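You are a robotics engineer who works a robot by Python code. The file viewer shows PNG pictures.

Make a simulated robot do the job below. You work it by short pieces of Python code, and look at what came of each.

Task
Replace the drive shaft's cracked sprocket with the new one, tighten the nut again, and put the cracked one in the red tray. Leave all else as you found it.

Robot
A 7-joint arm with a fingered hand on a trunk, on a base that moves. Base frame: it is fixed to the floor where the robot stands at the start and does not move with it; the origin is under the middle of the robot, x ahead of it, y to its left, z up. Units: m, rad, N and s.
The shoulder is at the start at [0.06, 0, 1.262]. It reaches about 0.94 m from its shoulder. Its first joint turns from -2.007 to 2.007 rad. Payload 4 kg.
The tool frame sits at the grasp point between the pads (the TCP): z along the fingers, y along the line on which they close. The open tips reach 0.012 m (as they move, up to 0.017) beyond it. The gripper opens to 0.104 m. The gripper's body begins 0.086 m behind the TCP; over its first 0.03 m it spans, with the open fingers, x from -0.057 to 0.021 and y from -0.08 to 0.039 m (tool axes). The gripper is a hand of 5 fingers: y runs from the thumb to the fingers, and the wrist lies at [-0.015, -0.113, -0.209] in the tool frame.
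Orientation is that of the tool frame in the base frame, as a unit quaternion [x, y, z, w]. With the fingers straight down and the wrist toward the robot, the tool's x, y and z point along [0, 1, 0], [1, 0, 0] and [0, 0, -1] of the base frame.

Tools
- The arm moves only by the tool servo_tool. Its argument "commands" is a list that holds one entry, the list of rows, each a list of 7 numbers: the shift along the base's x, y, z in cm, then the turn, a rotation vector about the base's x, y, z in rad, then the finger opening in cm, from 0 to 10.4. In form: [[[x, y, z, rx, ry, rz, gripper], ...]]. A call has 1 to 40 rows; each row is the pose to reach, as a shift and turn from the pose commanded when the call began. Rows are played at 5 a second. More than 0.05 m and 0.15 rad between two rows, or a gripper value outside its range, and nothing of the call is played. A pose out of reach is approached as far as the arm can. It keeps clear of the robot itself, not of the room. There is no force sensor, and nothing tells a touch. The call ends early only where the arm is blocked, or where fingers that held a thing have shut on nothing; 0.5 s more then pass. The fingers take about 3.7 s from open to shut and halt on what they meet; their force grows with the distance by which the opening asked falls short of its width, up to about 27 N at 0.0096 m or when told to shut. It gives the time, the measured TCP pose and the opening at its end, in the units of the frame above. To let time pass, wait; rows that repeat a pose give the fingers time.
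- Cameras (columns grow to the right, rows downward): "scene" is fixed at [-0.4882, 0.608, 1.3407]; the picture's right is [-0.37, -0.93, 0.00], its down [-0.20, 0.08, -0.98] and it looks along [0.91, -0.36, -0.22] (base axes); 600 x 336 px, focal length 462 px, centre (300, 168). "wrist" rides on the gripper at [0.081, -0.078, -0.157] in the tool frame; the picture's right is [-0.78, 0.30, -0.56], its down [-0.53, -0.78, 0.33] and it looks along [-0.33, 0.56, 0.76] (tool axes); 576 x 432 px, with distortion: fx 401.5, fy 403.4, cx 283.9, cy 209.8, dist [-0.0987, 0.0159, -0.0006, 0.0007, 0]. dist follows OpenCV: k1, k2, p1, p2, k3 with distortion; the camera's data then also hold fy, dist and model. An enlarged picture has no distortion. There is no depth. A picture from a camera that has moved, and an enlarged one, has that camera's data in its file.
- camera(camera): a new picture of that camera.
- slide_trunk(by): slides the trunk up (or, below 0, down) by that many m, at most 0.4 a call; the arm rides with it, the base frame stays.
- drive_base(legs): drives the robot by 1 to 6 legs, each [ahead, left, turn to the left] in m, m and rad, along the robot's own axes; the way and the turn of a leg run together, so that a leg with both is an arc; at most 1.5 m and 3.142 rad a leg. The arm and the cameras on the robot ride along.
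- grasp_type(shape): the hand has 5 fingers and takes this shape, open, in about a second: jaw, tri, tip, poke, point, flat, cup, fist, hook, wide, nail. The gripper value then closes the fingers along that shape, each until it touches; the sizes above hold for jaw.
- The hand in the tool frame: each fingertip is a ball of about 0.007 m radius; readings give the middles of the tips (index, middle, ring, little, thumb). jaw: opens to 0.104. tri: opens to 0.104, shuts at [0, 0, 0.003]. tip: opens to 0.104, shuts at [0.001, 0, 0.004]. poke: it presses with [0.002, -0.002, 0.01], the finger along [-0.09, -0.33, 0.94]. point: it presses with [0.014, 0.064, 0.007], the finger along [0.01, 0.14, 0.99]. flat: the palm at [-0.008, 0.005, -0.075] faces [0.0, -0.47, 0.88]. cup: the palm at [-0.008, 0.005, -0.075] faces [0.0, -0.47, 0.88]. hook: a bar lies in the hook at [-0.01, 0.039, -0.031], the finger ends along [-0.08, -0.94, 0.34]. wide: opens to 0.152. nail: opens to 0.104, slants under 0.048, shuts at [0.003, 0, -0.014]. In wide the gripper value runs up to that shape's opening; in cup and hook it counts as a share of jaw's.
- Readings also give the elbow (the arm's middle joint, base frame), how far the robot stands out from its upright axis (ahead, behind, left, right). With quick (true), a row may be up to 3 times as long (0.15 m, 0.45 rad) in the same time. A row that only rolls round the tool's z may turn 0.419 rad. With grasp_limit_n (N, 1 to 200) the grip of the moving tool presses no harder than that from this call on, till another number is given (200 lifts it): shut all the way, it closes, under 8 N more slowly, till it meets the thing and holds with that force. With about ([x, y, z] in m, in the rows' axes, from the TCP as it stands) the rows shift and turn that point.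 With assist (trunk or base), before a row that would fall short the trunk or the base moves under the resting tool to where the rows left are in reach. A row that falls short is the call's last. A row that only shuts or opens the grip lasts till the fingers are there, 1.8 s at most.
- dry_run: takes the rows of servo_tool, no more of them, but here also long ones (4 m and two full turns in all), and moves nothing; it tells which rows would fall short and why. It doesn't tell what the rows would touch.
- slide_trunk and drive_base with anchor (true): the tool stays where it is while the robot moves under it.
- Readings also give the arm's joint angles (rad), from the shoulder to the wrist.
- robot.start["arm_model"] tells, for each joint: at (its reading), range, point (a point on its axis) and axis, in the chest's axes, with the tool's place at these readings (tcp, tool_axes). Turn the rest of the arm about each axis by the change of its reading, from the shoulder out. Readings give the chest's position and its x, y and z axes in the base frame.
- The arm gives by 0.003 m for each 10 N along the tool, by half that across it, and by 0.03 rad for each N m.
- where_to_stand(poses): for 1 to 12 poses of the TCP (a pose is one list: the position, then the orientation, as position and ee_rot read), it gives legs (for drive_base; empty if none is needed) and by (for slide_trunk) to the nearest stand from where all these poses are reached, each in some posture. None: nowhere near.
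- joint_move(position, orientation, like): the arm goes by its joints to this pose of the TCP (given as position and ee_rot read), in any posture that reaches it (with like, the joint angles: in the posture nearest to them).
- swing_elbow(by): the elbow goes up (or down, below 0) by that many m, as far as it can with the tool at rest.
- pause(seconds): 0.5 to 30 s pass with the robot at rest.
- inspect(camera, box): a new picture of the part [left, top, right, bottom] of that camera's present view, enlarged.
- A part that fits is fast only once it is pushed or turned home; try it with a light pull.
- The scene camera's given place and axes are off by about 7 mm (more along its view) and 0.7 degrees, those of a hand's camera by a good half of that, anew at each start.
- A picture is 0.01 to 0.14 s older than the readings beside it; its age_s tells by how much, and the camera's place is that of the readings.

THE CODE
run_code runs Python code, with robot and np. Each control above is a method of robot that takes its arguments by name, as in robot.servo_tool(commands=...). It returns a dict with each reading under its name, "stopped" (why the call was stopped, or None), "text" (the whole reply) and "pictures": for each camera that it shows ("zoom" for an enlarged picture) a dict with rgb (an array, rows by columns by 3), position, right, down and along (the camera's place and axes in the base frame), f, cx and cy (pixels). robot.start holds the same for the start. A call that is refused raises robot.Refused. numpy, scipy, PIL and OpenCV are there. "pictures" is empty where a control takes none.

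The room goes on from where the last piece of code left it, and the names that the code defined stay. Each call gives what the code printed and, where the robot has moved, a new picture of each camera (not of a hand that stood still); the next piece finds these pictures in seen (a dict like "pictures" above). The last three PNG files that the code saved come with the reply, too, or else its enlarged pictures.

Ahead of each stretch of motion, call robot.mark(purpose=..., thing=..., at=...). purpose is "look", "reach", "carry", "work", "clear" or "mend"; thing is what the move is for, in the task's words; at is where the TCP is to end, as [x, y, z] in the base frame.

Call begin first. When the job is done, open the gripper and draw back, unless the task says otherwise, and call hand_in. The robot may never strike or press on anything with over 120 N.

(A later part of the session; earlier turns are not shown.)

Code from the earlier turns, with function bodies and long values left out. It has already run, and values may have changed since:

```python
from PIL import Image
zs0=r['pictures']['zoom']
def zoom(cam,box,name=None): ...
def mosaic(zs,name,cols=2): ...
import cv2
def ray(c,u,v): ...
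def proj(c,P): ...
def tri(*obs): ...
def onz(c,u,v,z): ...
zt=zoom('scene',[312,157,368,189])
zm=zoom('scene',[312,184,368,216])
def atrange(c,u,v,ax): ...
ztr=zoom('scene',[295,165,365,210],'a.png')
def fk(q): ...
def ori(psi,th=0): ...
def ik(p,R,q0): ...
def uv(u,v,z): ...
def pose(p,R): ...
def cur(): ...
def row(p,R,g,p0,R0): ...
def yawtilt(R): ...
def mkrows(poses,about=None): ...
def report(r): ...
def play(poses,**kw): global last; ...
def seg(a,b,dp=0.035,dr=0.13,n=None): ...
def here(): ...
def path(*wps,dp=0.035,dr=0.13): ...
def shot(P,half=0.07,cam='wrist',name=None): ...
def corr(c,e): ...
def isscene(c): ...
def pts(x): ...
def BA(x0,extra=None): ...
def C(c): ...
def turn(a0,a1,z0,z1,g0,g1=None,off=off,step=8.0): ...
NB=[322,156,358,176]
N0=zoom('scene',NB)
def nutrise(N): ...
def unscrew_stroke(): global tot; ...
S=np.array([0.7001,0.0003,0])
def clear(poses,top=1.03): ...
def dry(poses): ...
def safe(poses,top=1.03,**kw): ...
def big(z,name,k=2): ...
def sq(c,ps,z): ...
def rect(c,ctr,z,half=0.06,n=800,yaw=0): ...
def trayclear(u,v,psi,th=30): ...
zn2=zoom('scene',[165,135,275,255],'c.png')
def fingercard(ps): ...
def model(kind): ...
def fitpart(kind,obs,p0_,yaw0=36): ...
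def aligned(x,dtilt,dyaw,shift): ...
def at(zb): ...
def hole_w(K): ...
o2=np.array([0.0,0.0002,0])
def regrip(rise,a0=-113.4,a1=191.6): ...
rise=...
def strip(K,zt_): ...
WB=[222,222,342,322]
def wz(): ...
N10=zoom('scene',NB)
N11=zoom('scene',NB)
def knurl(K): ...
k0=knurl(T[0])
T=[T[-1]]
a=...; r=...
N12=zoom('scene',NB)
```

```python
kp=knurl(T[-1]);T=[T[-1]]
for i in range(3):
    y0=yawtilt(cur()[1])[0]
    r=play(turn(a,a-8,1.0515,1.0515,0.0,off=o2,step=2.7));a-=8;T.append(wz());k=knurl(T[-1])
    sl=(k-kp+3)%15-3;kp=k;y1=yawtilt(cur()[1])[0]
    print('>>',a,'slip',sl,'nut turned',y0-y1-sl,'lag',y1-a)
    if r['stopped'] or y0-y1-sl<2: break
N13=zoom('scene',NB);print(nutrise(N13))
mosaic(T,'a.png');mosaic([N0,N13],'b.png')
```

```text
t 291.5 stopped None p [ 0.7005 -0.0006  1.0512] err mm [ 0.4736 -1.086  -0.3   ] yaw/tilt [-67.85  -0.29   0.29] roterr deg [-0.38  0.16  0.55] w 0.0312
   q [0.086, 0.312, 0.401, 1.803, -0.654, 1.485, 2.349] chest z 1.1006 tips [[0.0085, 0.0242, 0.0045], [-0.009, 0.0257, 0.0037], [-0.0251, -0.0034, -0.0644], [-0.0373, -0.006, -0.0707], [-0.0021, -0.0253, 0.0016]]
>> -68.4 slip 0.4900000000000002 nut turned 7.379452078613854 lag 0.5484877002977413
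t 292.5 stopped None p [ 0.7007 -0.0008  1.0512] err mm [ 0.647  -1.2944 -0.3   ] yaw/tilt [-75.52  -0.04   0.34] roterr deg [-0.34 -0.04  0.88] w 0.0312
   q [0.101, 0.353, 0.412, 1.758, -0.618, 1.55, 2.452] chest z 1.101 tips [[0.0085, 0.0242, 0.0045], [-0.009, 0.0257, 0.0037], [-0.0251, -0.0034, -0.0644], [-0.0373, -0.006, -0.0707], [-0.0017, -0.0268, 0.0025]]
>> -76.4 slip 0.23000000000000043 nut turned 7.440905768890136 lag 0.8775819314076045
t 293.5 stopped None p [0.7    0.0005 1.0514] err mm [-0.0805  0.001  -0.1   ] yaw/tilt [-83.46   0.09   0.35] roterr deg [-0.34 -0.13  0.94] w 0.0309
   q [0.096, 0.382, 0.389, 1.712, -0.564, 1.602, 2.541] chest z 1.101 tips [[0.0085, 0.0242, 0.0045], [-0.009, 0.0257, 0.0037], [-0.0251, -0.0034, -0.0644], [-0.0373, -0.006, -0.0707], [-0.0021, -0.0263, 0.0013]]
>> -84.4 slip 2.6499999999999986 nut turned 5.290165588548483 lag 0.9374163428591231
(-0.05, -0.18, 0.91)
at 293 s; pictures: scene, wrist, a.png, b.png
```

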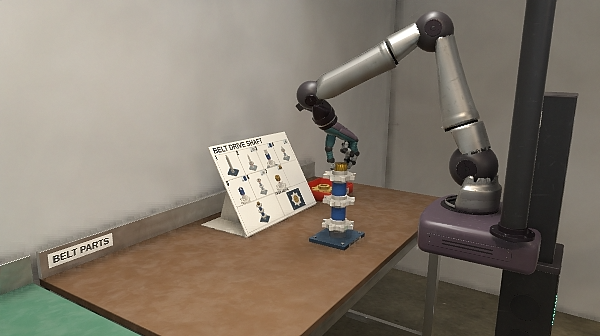

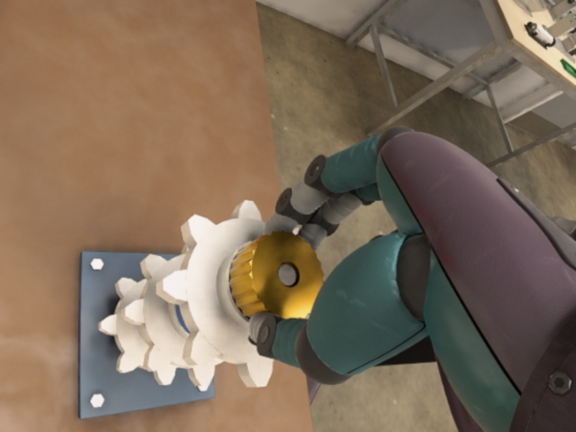

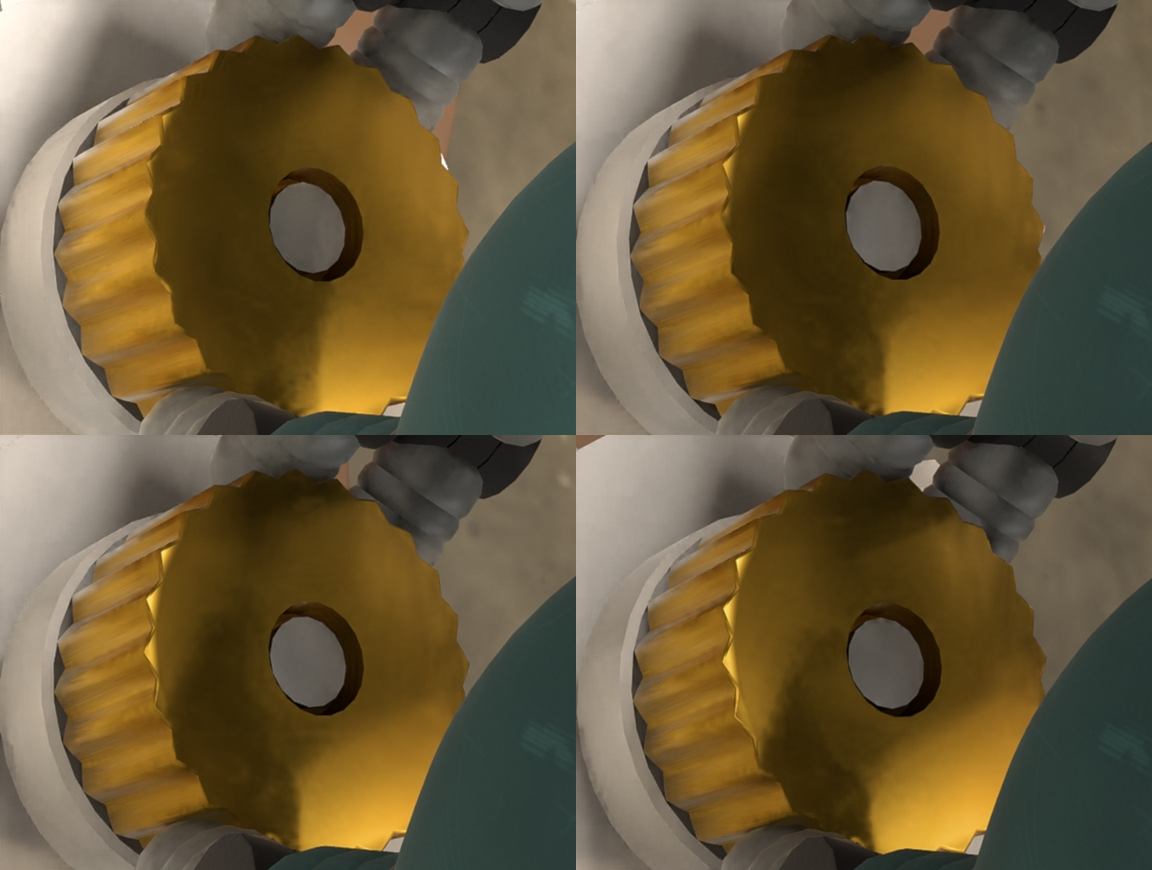

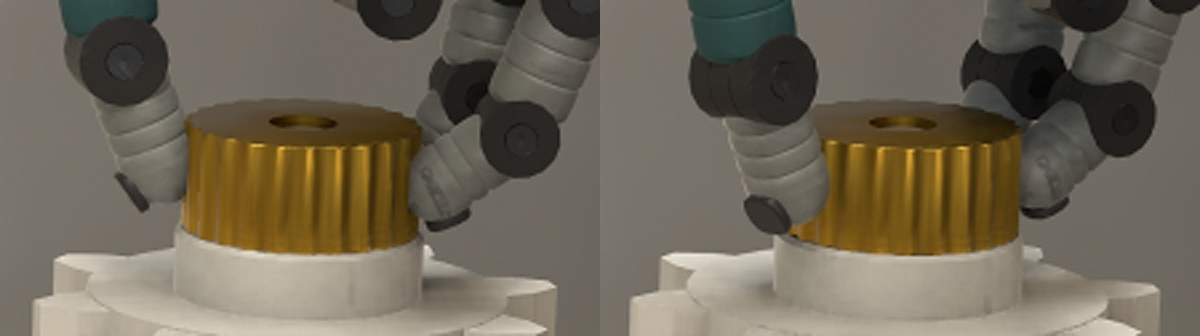

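```python
T=[T[-1]]
for i in range(3):
    y0=yawtilt(cur()[1])[0]
    r=play(turn(a,a-8,1.0515,1.0515,0.0,off=o2,step=2.7));a-=8;T.append(wz());k=knurl(T[-1])
    sl=(k-kp+3)%15-3;kp=k;y1=yawtilt(cur()[1])[0]
    print('>>',a,'slip',sl,'nut turned',y0-y1-sl,'lag',y1-a)
    if r['stopped'] or y0-y1-sl<3: break
N14=zoom('scene',NB);print(nutrise(N14))
mosaic(T,'a.png');mosaic([N13,N14],'b.png')
```

```text
t 294.4 stopped None p [0.7004 0.0005 1.0515] err mm [0.2916 0.0002 0.    ] yaw/tilt [-91.38   0.     0.34] roterr deg [-0.34  0.01  1.02] w 0.0304
   q [0.093, 0.414, 0.363, 1.665, -0.506, 1.653, 2.623] chest z 1.1009 tips [[0.0082, 0.0227, 0.0041], [-0.009, 0.0257, 0.0037], [-0.0251, -0.0034, -0.0644], [-0.0373, -0.006, -0.0707], [-0.0031, -0.0248, 0.0012]]
>> -92.4 slip 2.4800000000000004 nut turned 5.432461424573507 lag 1.0249549182856157
t 295.3 stopped None p [ 0.7012 -0.0007  1.0529] err mm [ 1.0639 -1.1967  1.4   ] yaw/tilt [-99.18   0.14   0.33] roterr deg [-0.35 -0.08  1.22] w 0.0304
   q [0.089, 0.438, 0.337, 1.627, -0.445, 1.689, 2.714] chest z 1.1015 tips [[0.0096, 0.0224, 0.0033], [-0.0099, 0.0249, 0.0042], [-0.0251, -0.0034, -0.0644], [-0.0373, -0.006, -0.0707], [-0.0031, -0.0248, 0.0012]]
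>> -100.4 slip 3.34 nut turned 4.460618520944639 lag 1.224336397340977
t 296.3 stopped None p [ 0.7017 -0.      1.051 ] err mm [ 1.5369 -0.4898 -0.5   ] yaw/tilt [-106.8     0.07    0.45] roterr deg [-0.45  0.07  1.6 ] w 0.0304
   q [0.091, 0.463, 0.309, 1.588, -0.384, 1.724, 2.798] chest z 1.1015 tips [[0.0096, 0.0224, 0.0033], [-0.0099, 0.0249, 0.0042], [-0.0251, -0.0034, -0.0644], [-0.0373, -0.006, -0.0707], [-0.0016, -0.0259, 0.0015]]
>> -108.4 slip 3.92 nut turned 3.699746590527953 lag 1.6045898068130242
(-0.14, 0.0, 0.96)
at 296 s; pictures: scene, wrist, a.png, b.png
```

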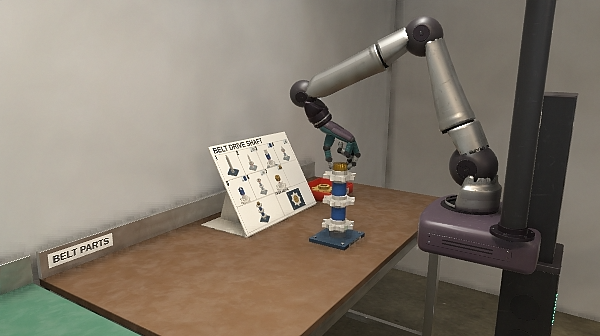

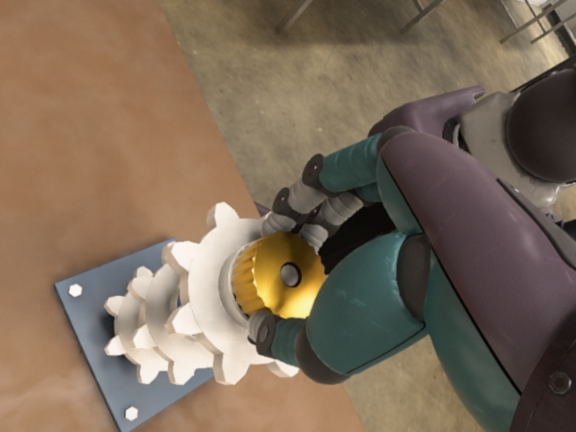

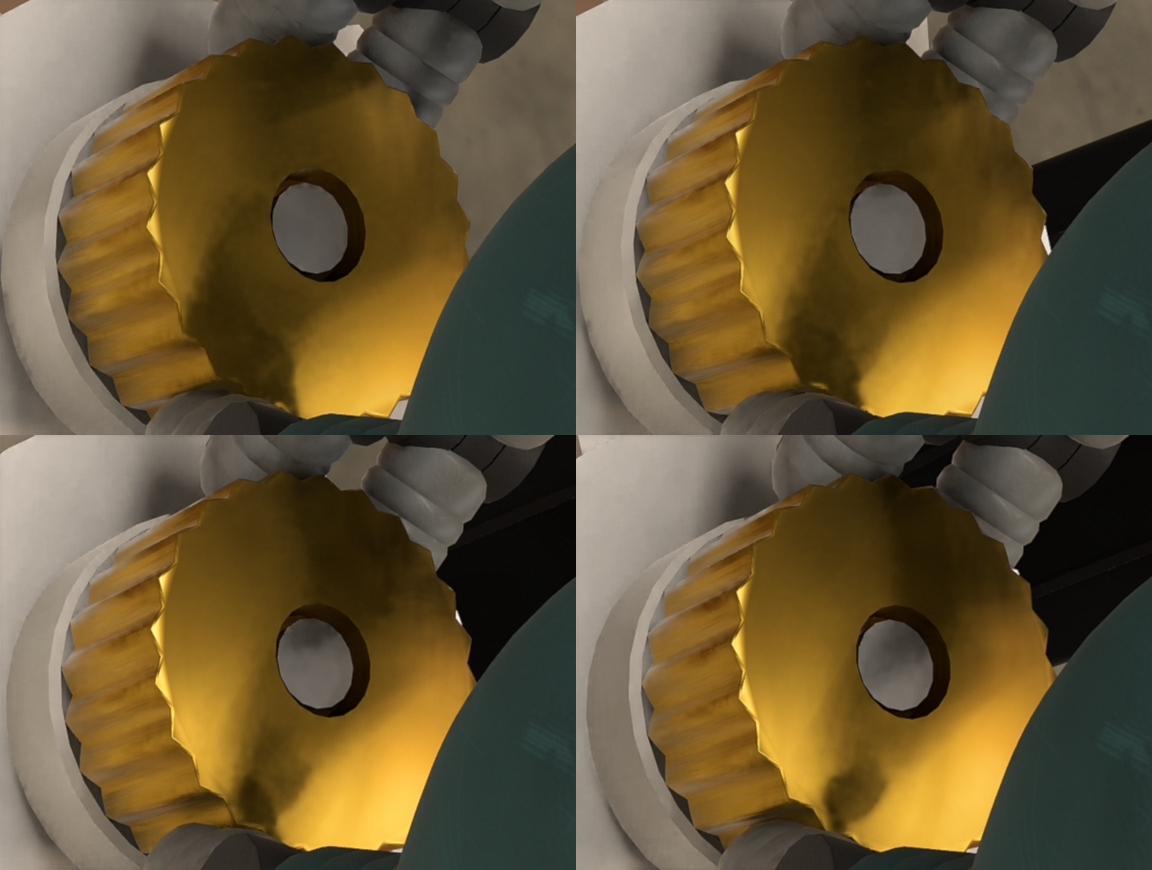

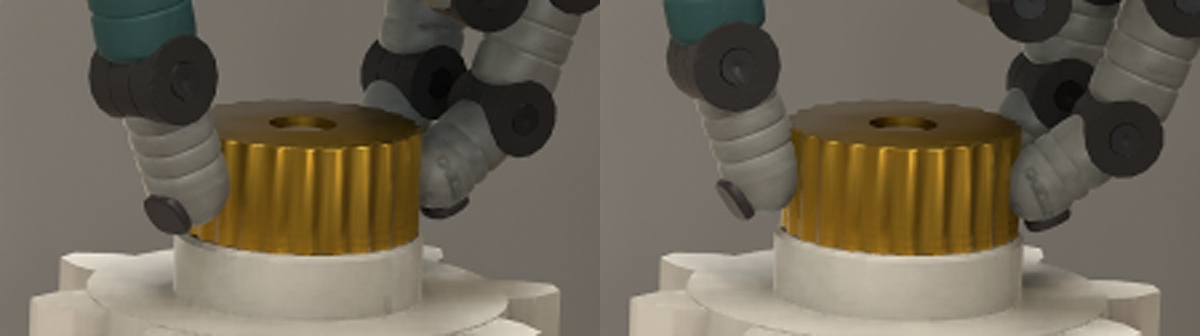

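```python
PE=uv(0.52,-0.56,1.20)
robot.mark(purpose='clear',thing='nut',at=list(map(float,PE)))
p,R_,g=here()
r=play([(p,R_,6.6)]+seg((p,R_,6.6),(p+[0,0,0.05],R_,8.0),0.025))
r=safe(path((uv(0.55,-0.47,1.17),ori(-75),10.4),(PE,ori(-45),10.4)))
f1=zoom('scene',[290,155,390,255]);mosaic([zs0,f1],'a.png')
f2=zoom('scene',[312,157,368,189]);f3=zoom('scene',[312,184,368,216]);mosaic([zt,f2,zm,f3],'b.png')
print(nutrise(zoom('scene',NB)))
mosaic([ztr,zoom('scene',[295,165,365,210]),zn2,zoom('scene',[165,135,275,255])],'c.png')
```

```text
t 298.5 stopped None p [0.7001 0.0012 1.102 ] err mm [-0.0631  0.7102  0.5   ] yaw/tilt [-108.19   -0.13   -0.1 ] roterr deg [0.13 0.09 0.21] w 0.0786
   q [0.115, 0.408, 0.335, 1.51, -0.367, 1.85, 2.775] chest z 1.1014 tips [[0.0097, 0.0467, 0.0042], [-0.0089, 0.0467, 0.0043], [-0.0251, -0.0068, -0.0554], [-0.0361, -0.0085, -0.0616], [0.0002, -0.0485, 0.0028]]
10 every row is in reach (0.107, 0.289)
t 301.1 stopped None p [ 0.7483 -0.1452  1.2004] err mm [-2.0585 -0.4172  0.4   ] yaw/tilt [-44.72  -0.24   0.27] roterr deg [-0.36 -0.03  0.28] w 0.0964
   q [0.372, -0.133, 0.185, 1.812, -0.616, 1.279, 1.363] chest z 1.1008 tips [[0.0084, 0.0578, 0.0032], [-0.0093, 0.0582, 0.0043], [-0.0251, -0.0068, -0.0554], [-0.0361, -0.0085, -0.0616], [0.0001, -0.0586, 0.0017]]
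(0.01, -0.18, 0.87)
at 302 s; pictures: scene, wrist, a.png, b.png, c.png
```

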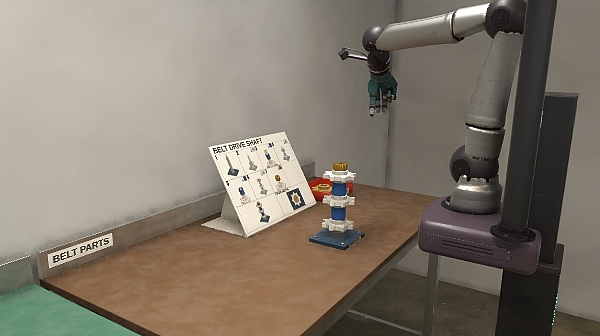

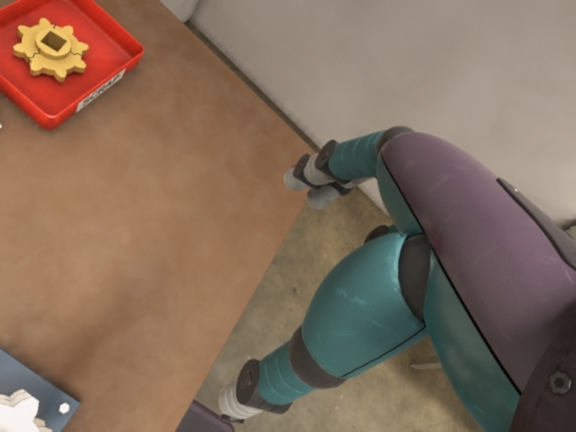

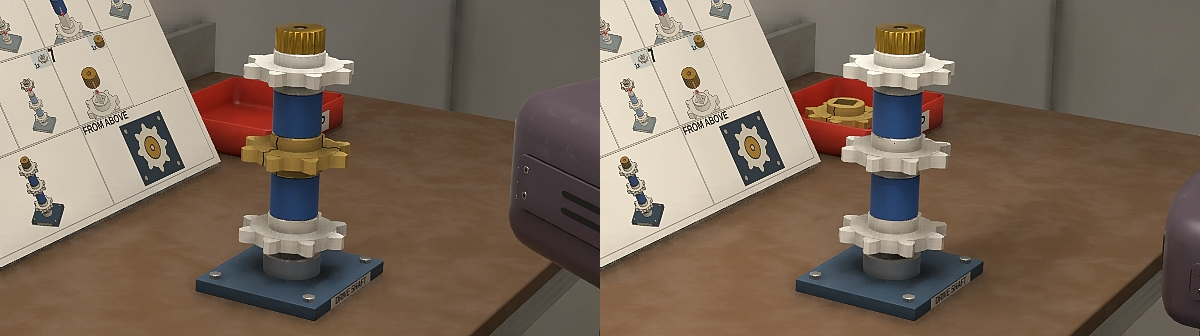

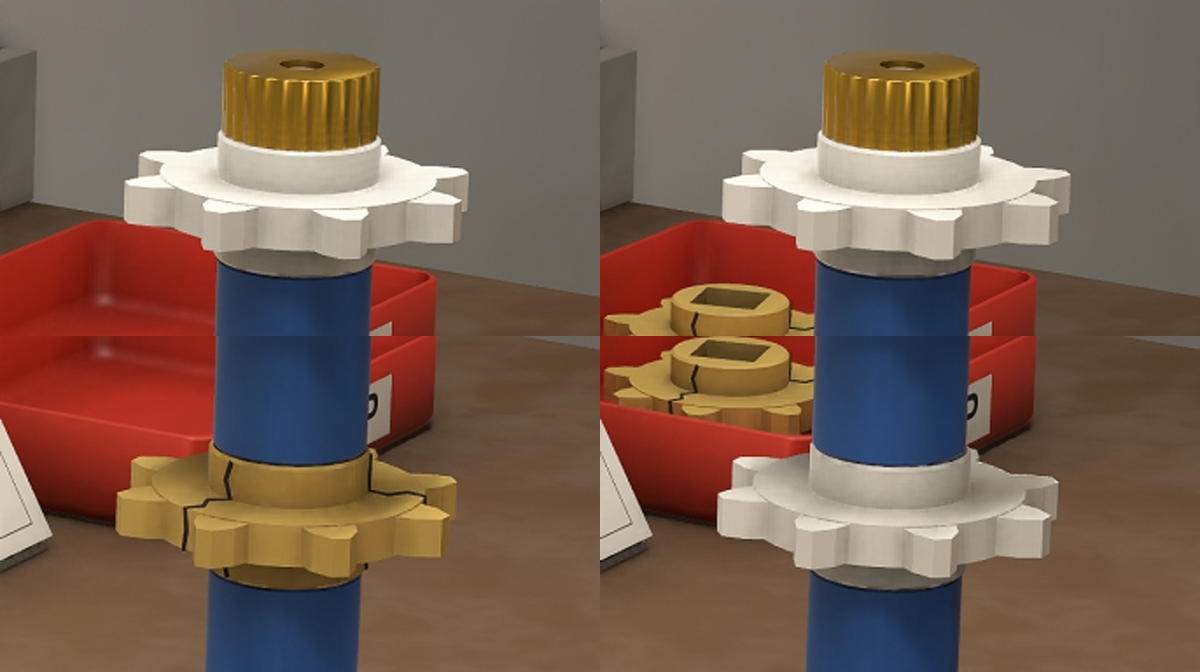

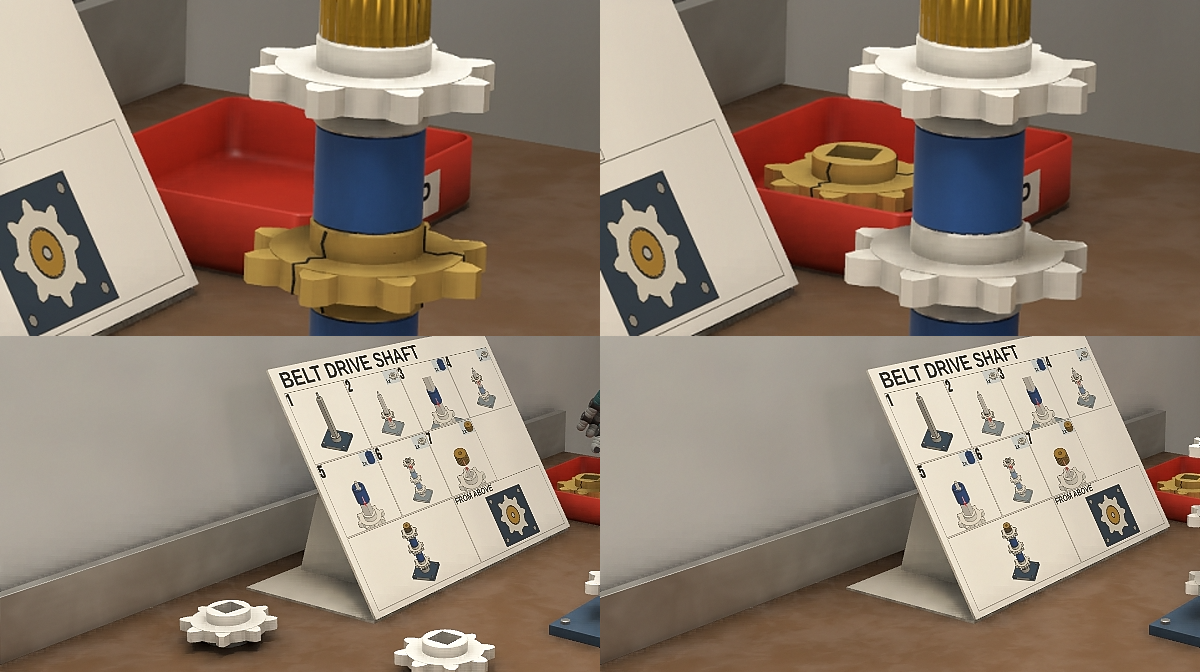

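```python
Nf=zoom('scene',NB)
g=lambda z:cv2.GaussianBlur(cv2.cvtColor(z['rgb'],cv2.COLOR_RGB2GRAY).astype(np.float32),(0,0),1)
def edge(z):
    b=z['rgb'][235:270,270:370,2].astype(float).mean(1);d=np.diff(b);d=np.clip(d-0.3*d.max(),0,None);return (d*np.arange(len(d))).sum()/d.sum()/5.35
print([round(edge(z)-edge(N0),3) for z in (N11,N12,N13,N14,Nf)])
Image.fromarray(np.vstack([z['rgb'][95:270,170:440] for z in (N0,N14,Nf)])).resize((540,1050),Image.BICUBIC).save('a.png')
```

```text
[np.float64(0.133), np.float64(0.138), np.float64(0.274), np.float64(0.321), np.float64(0.154)]
at 304 s; pictures: a.png
```

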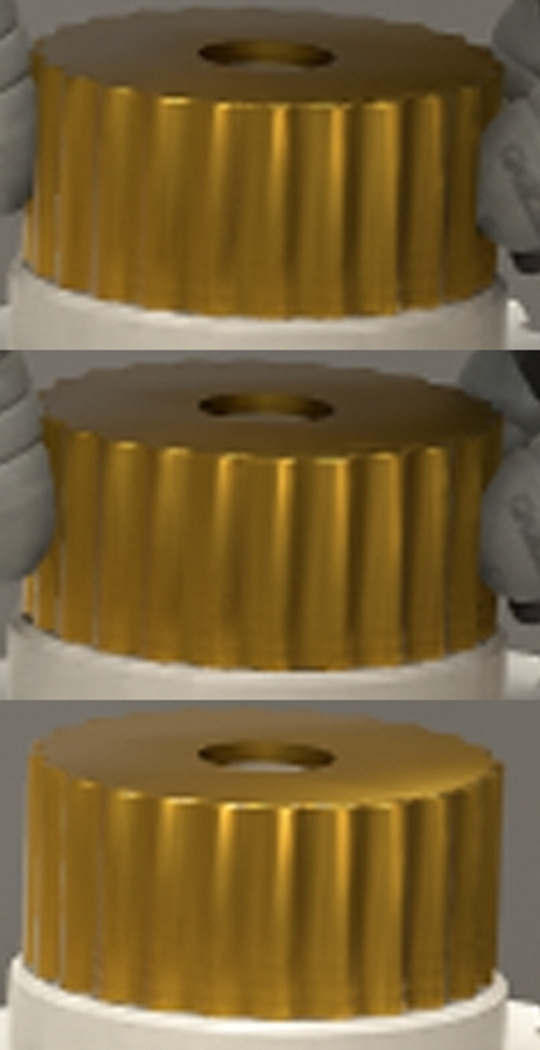

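Request:
hand_in()

```text
Handed in.
```

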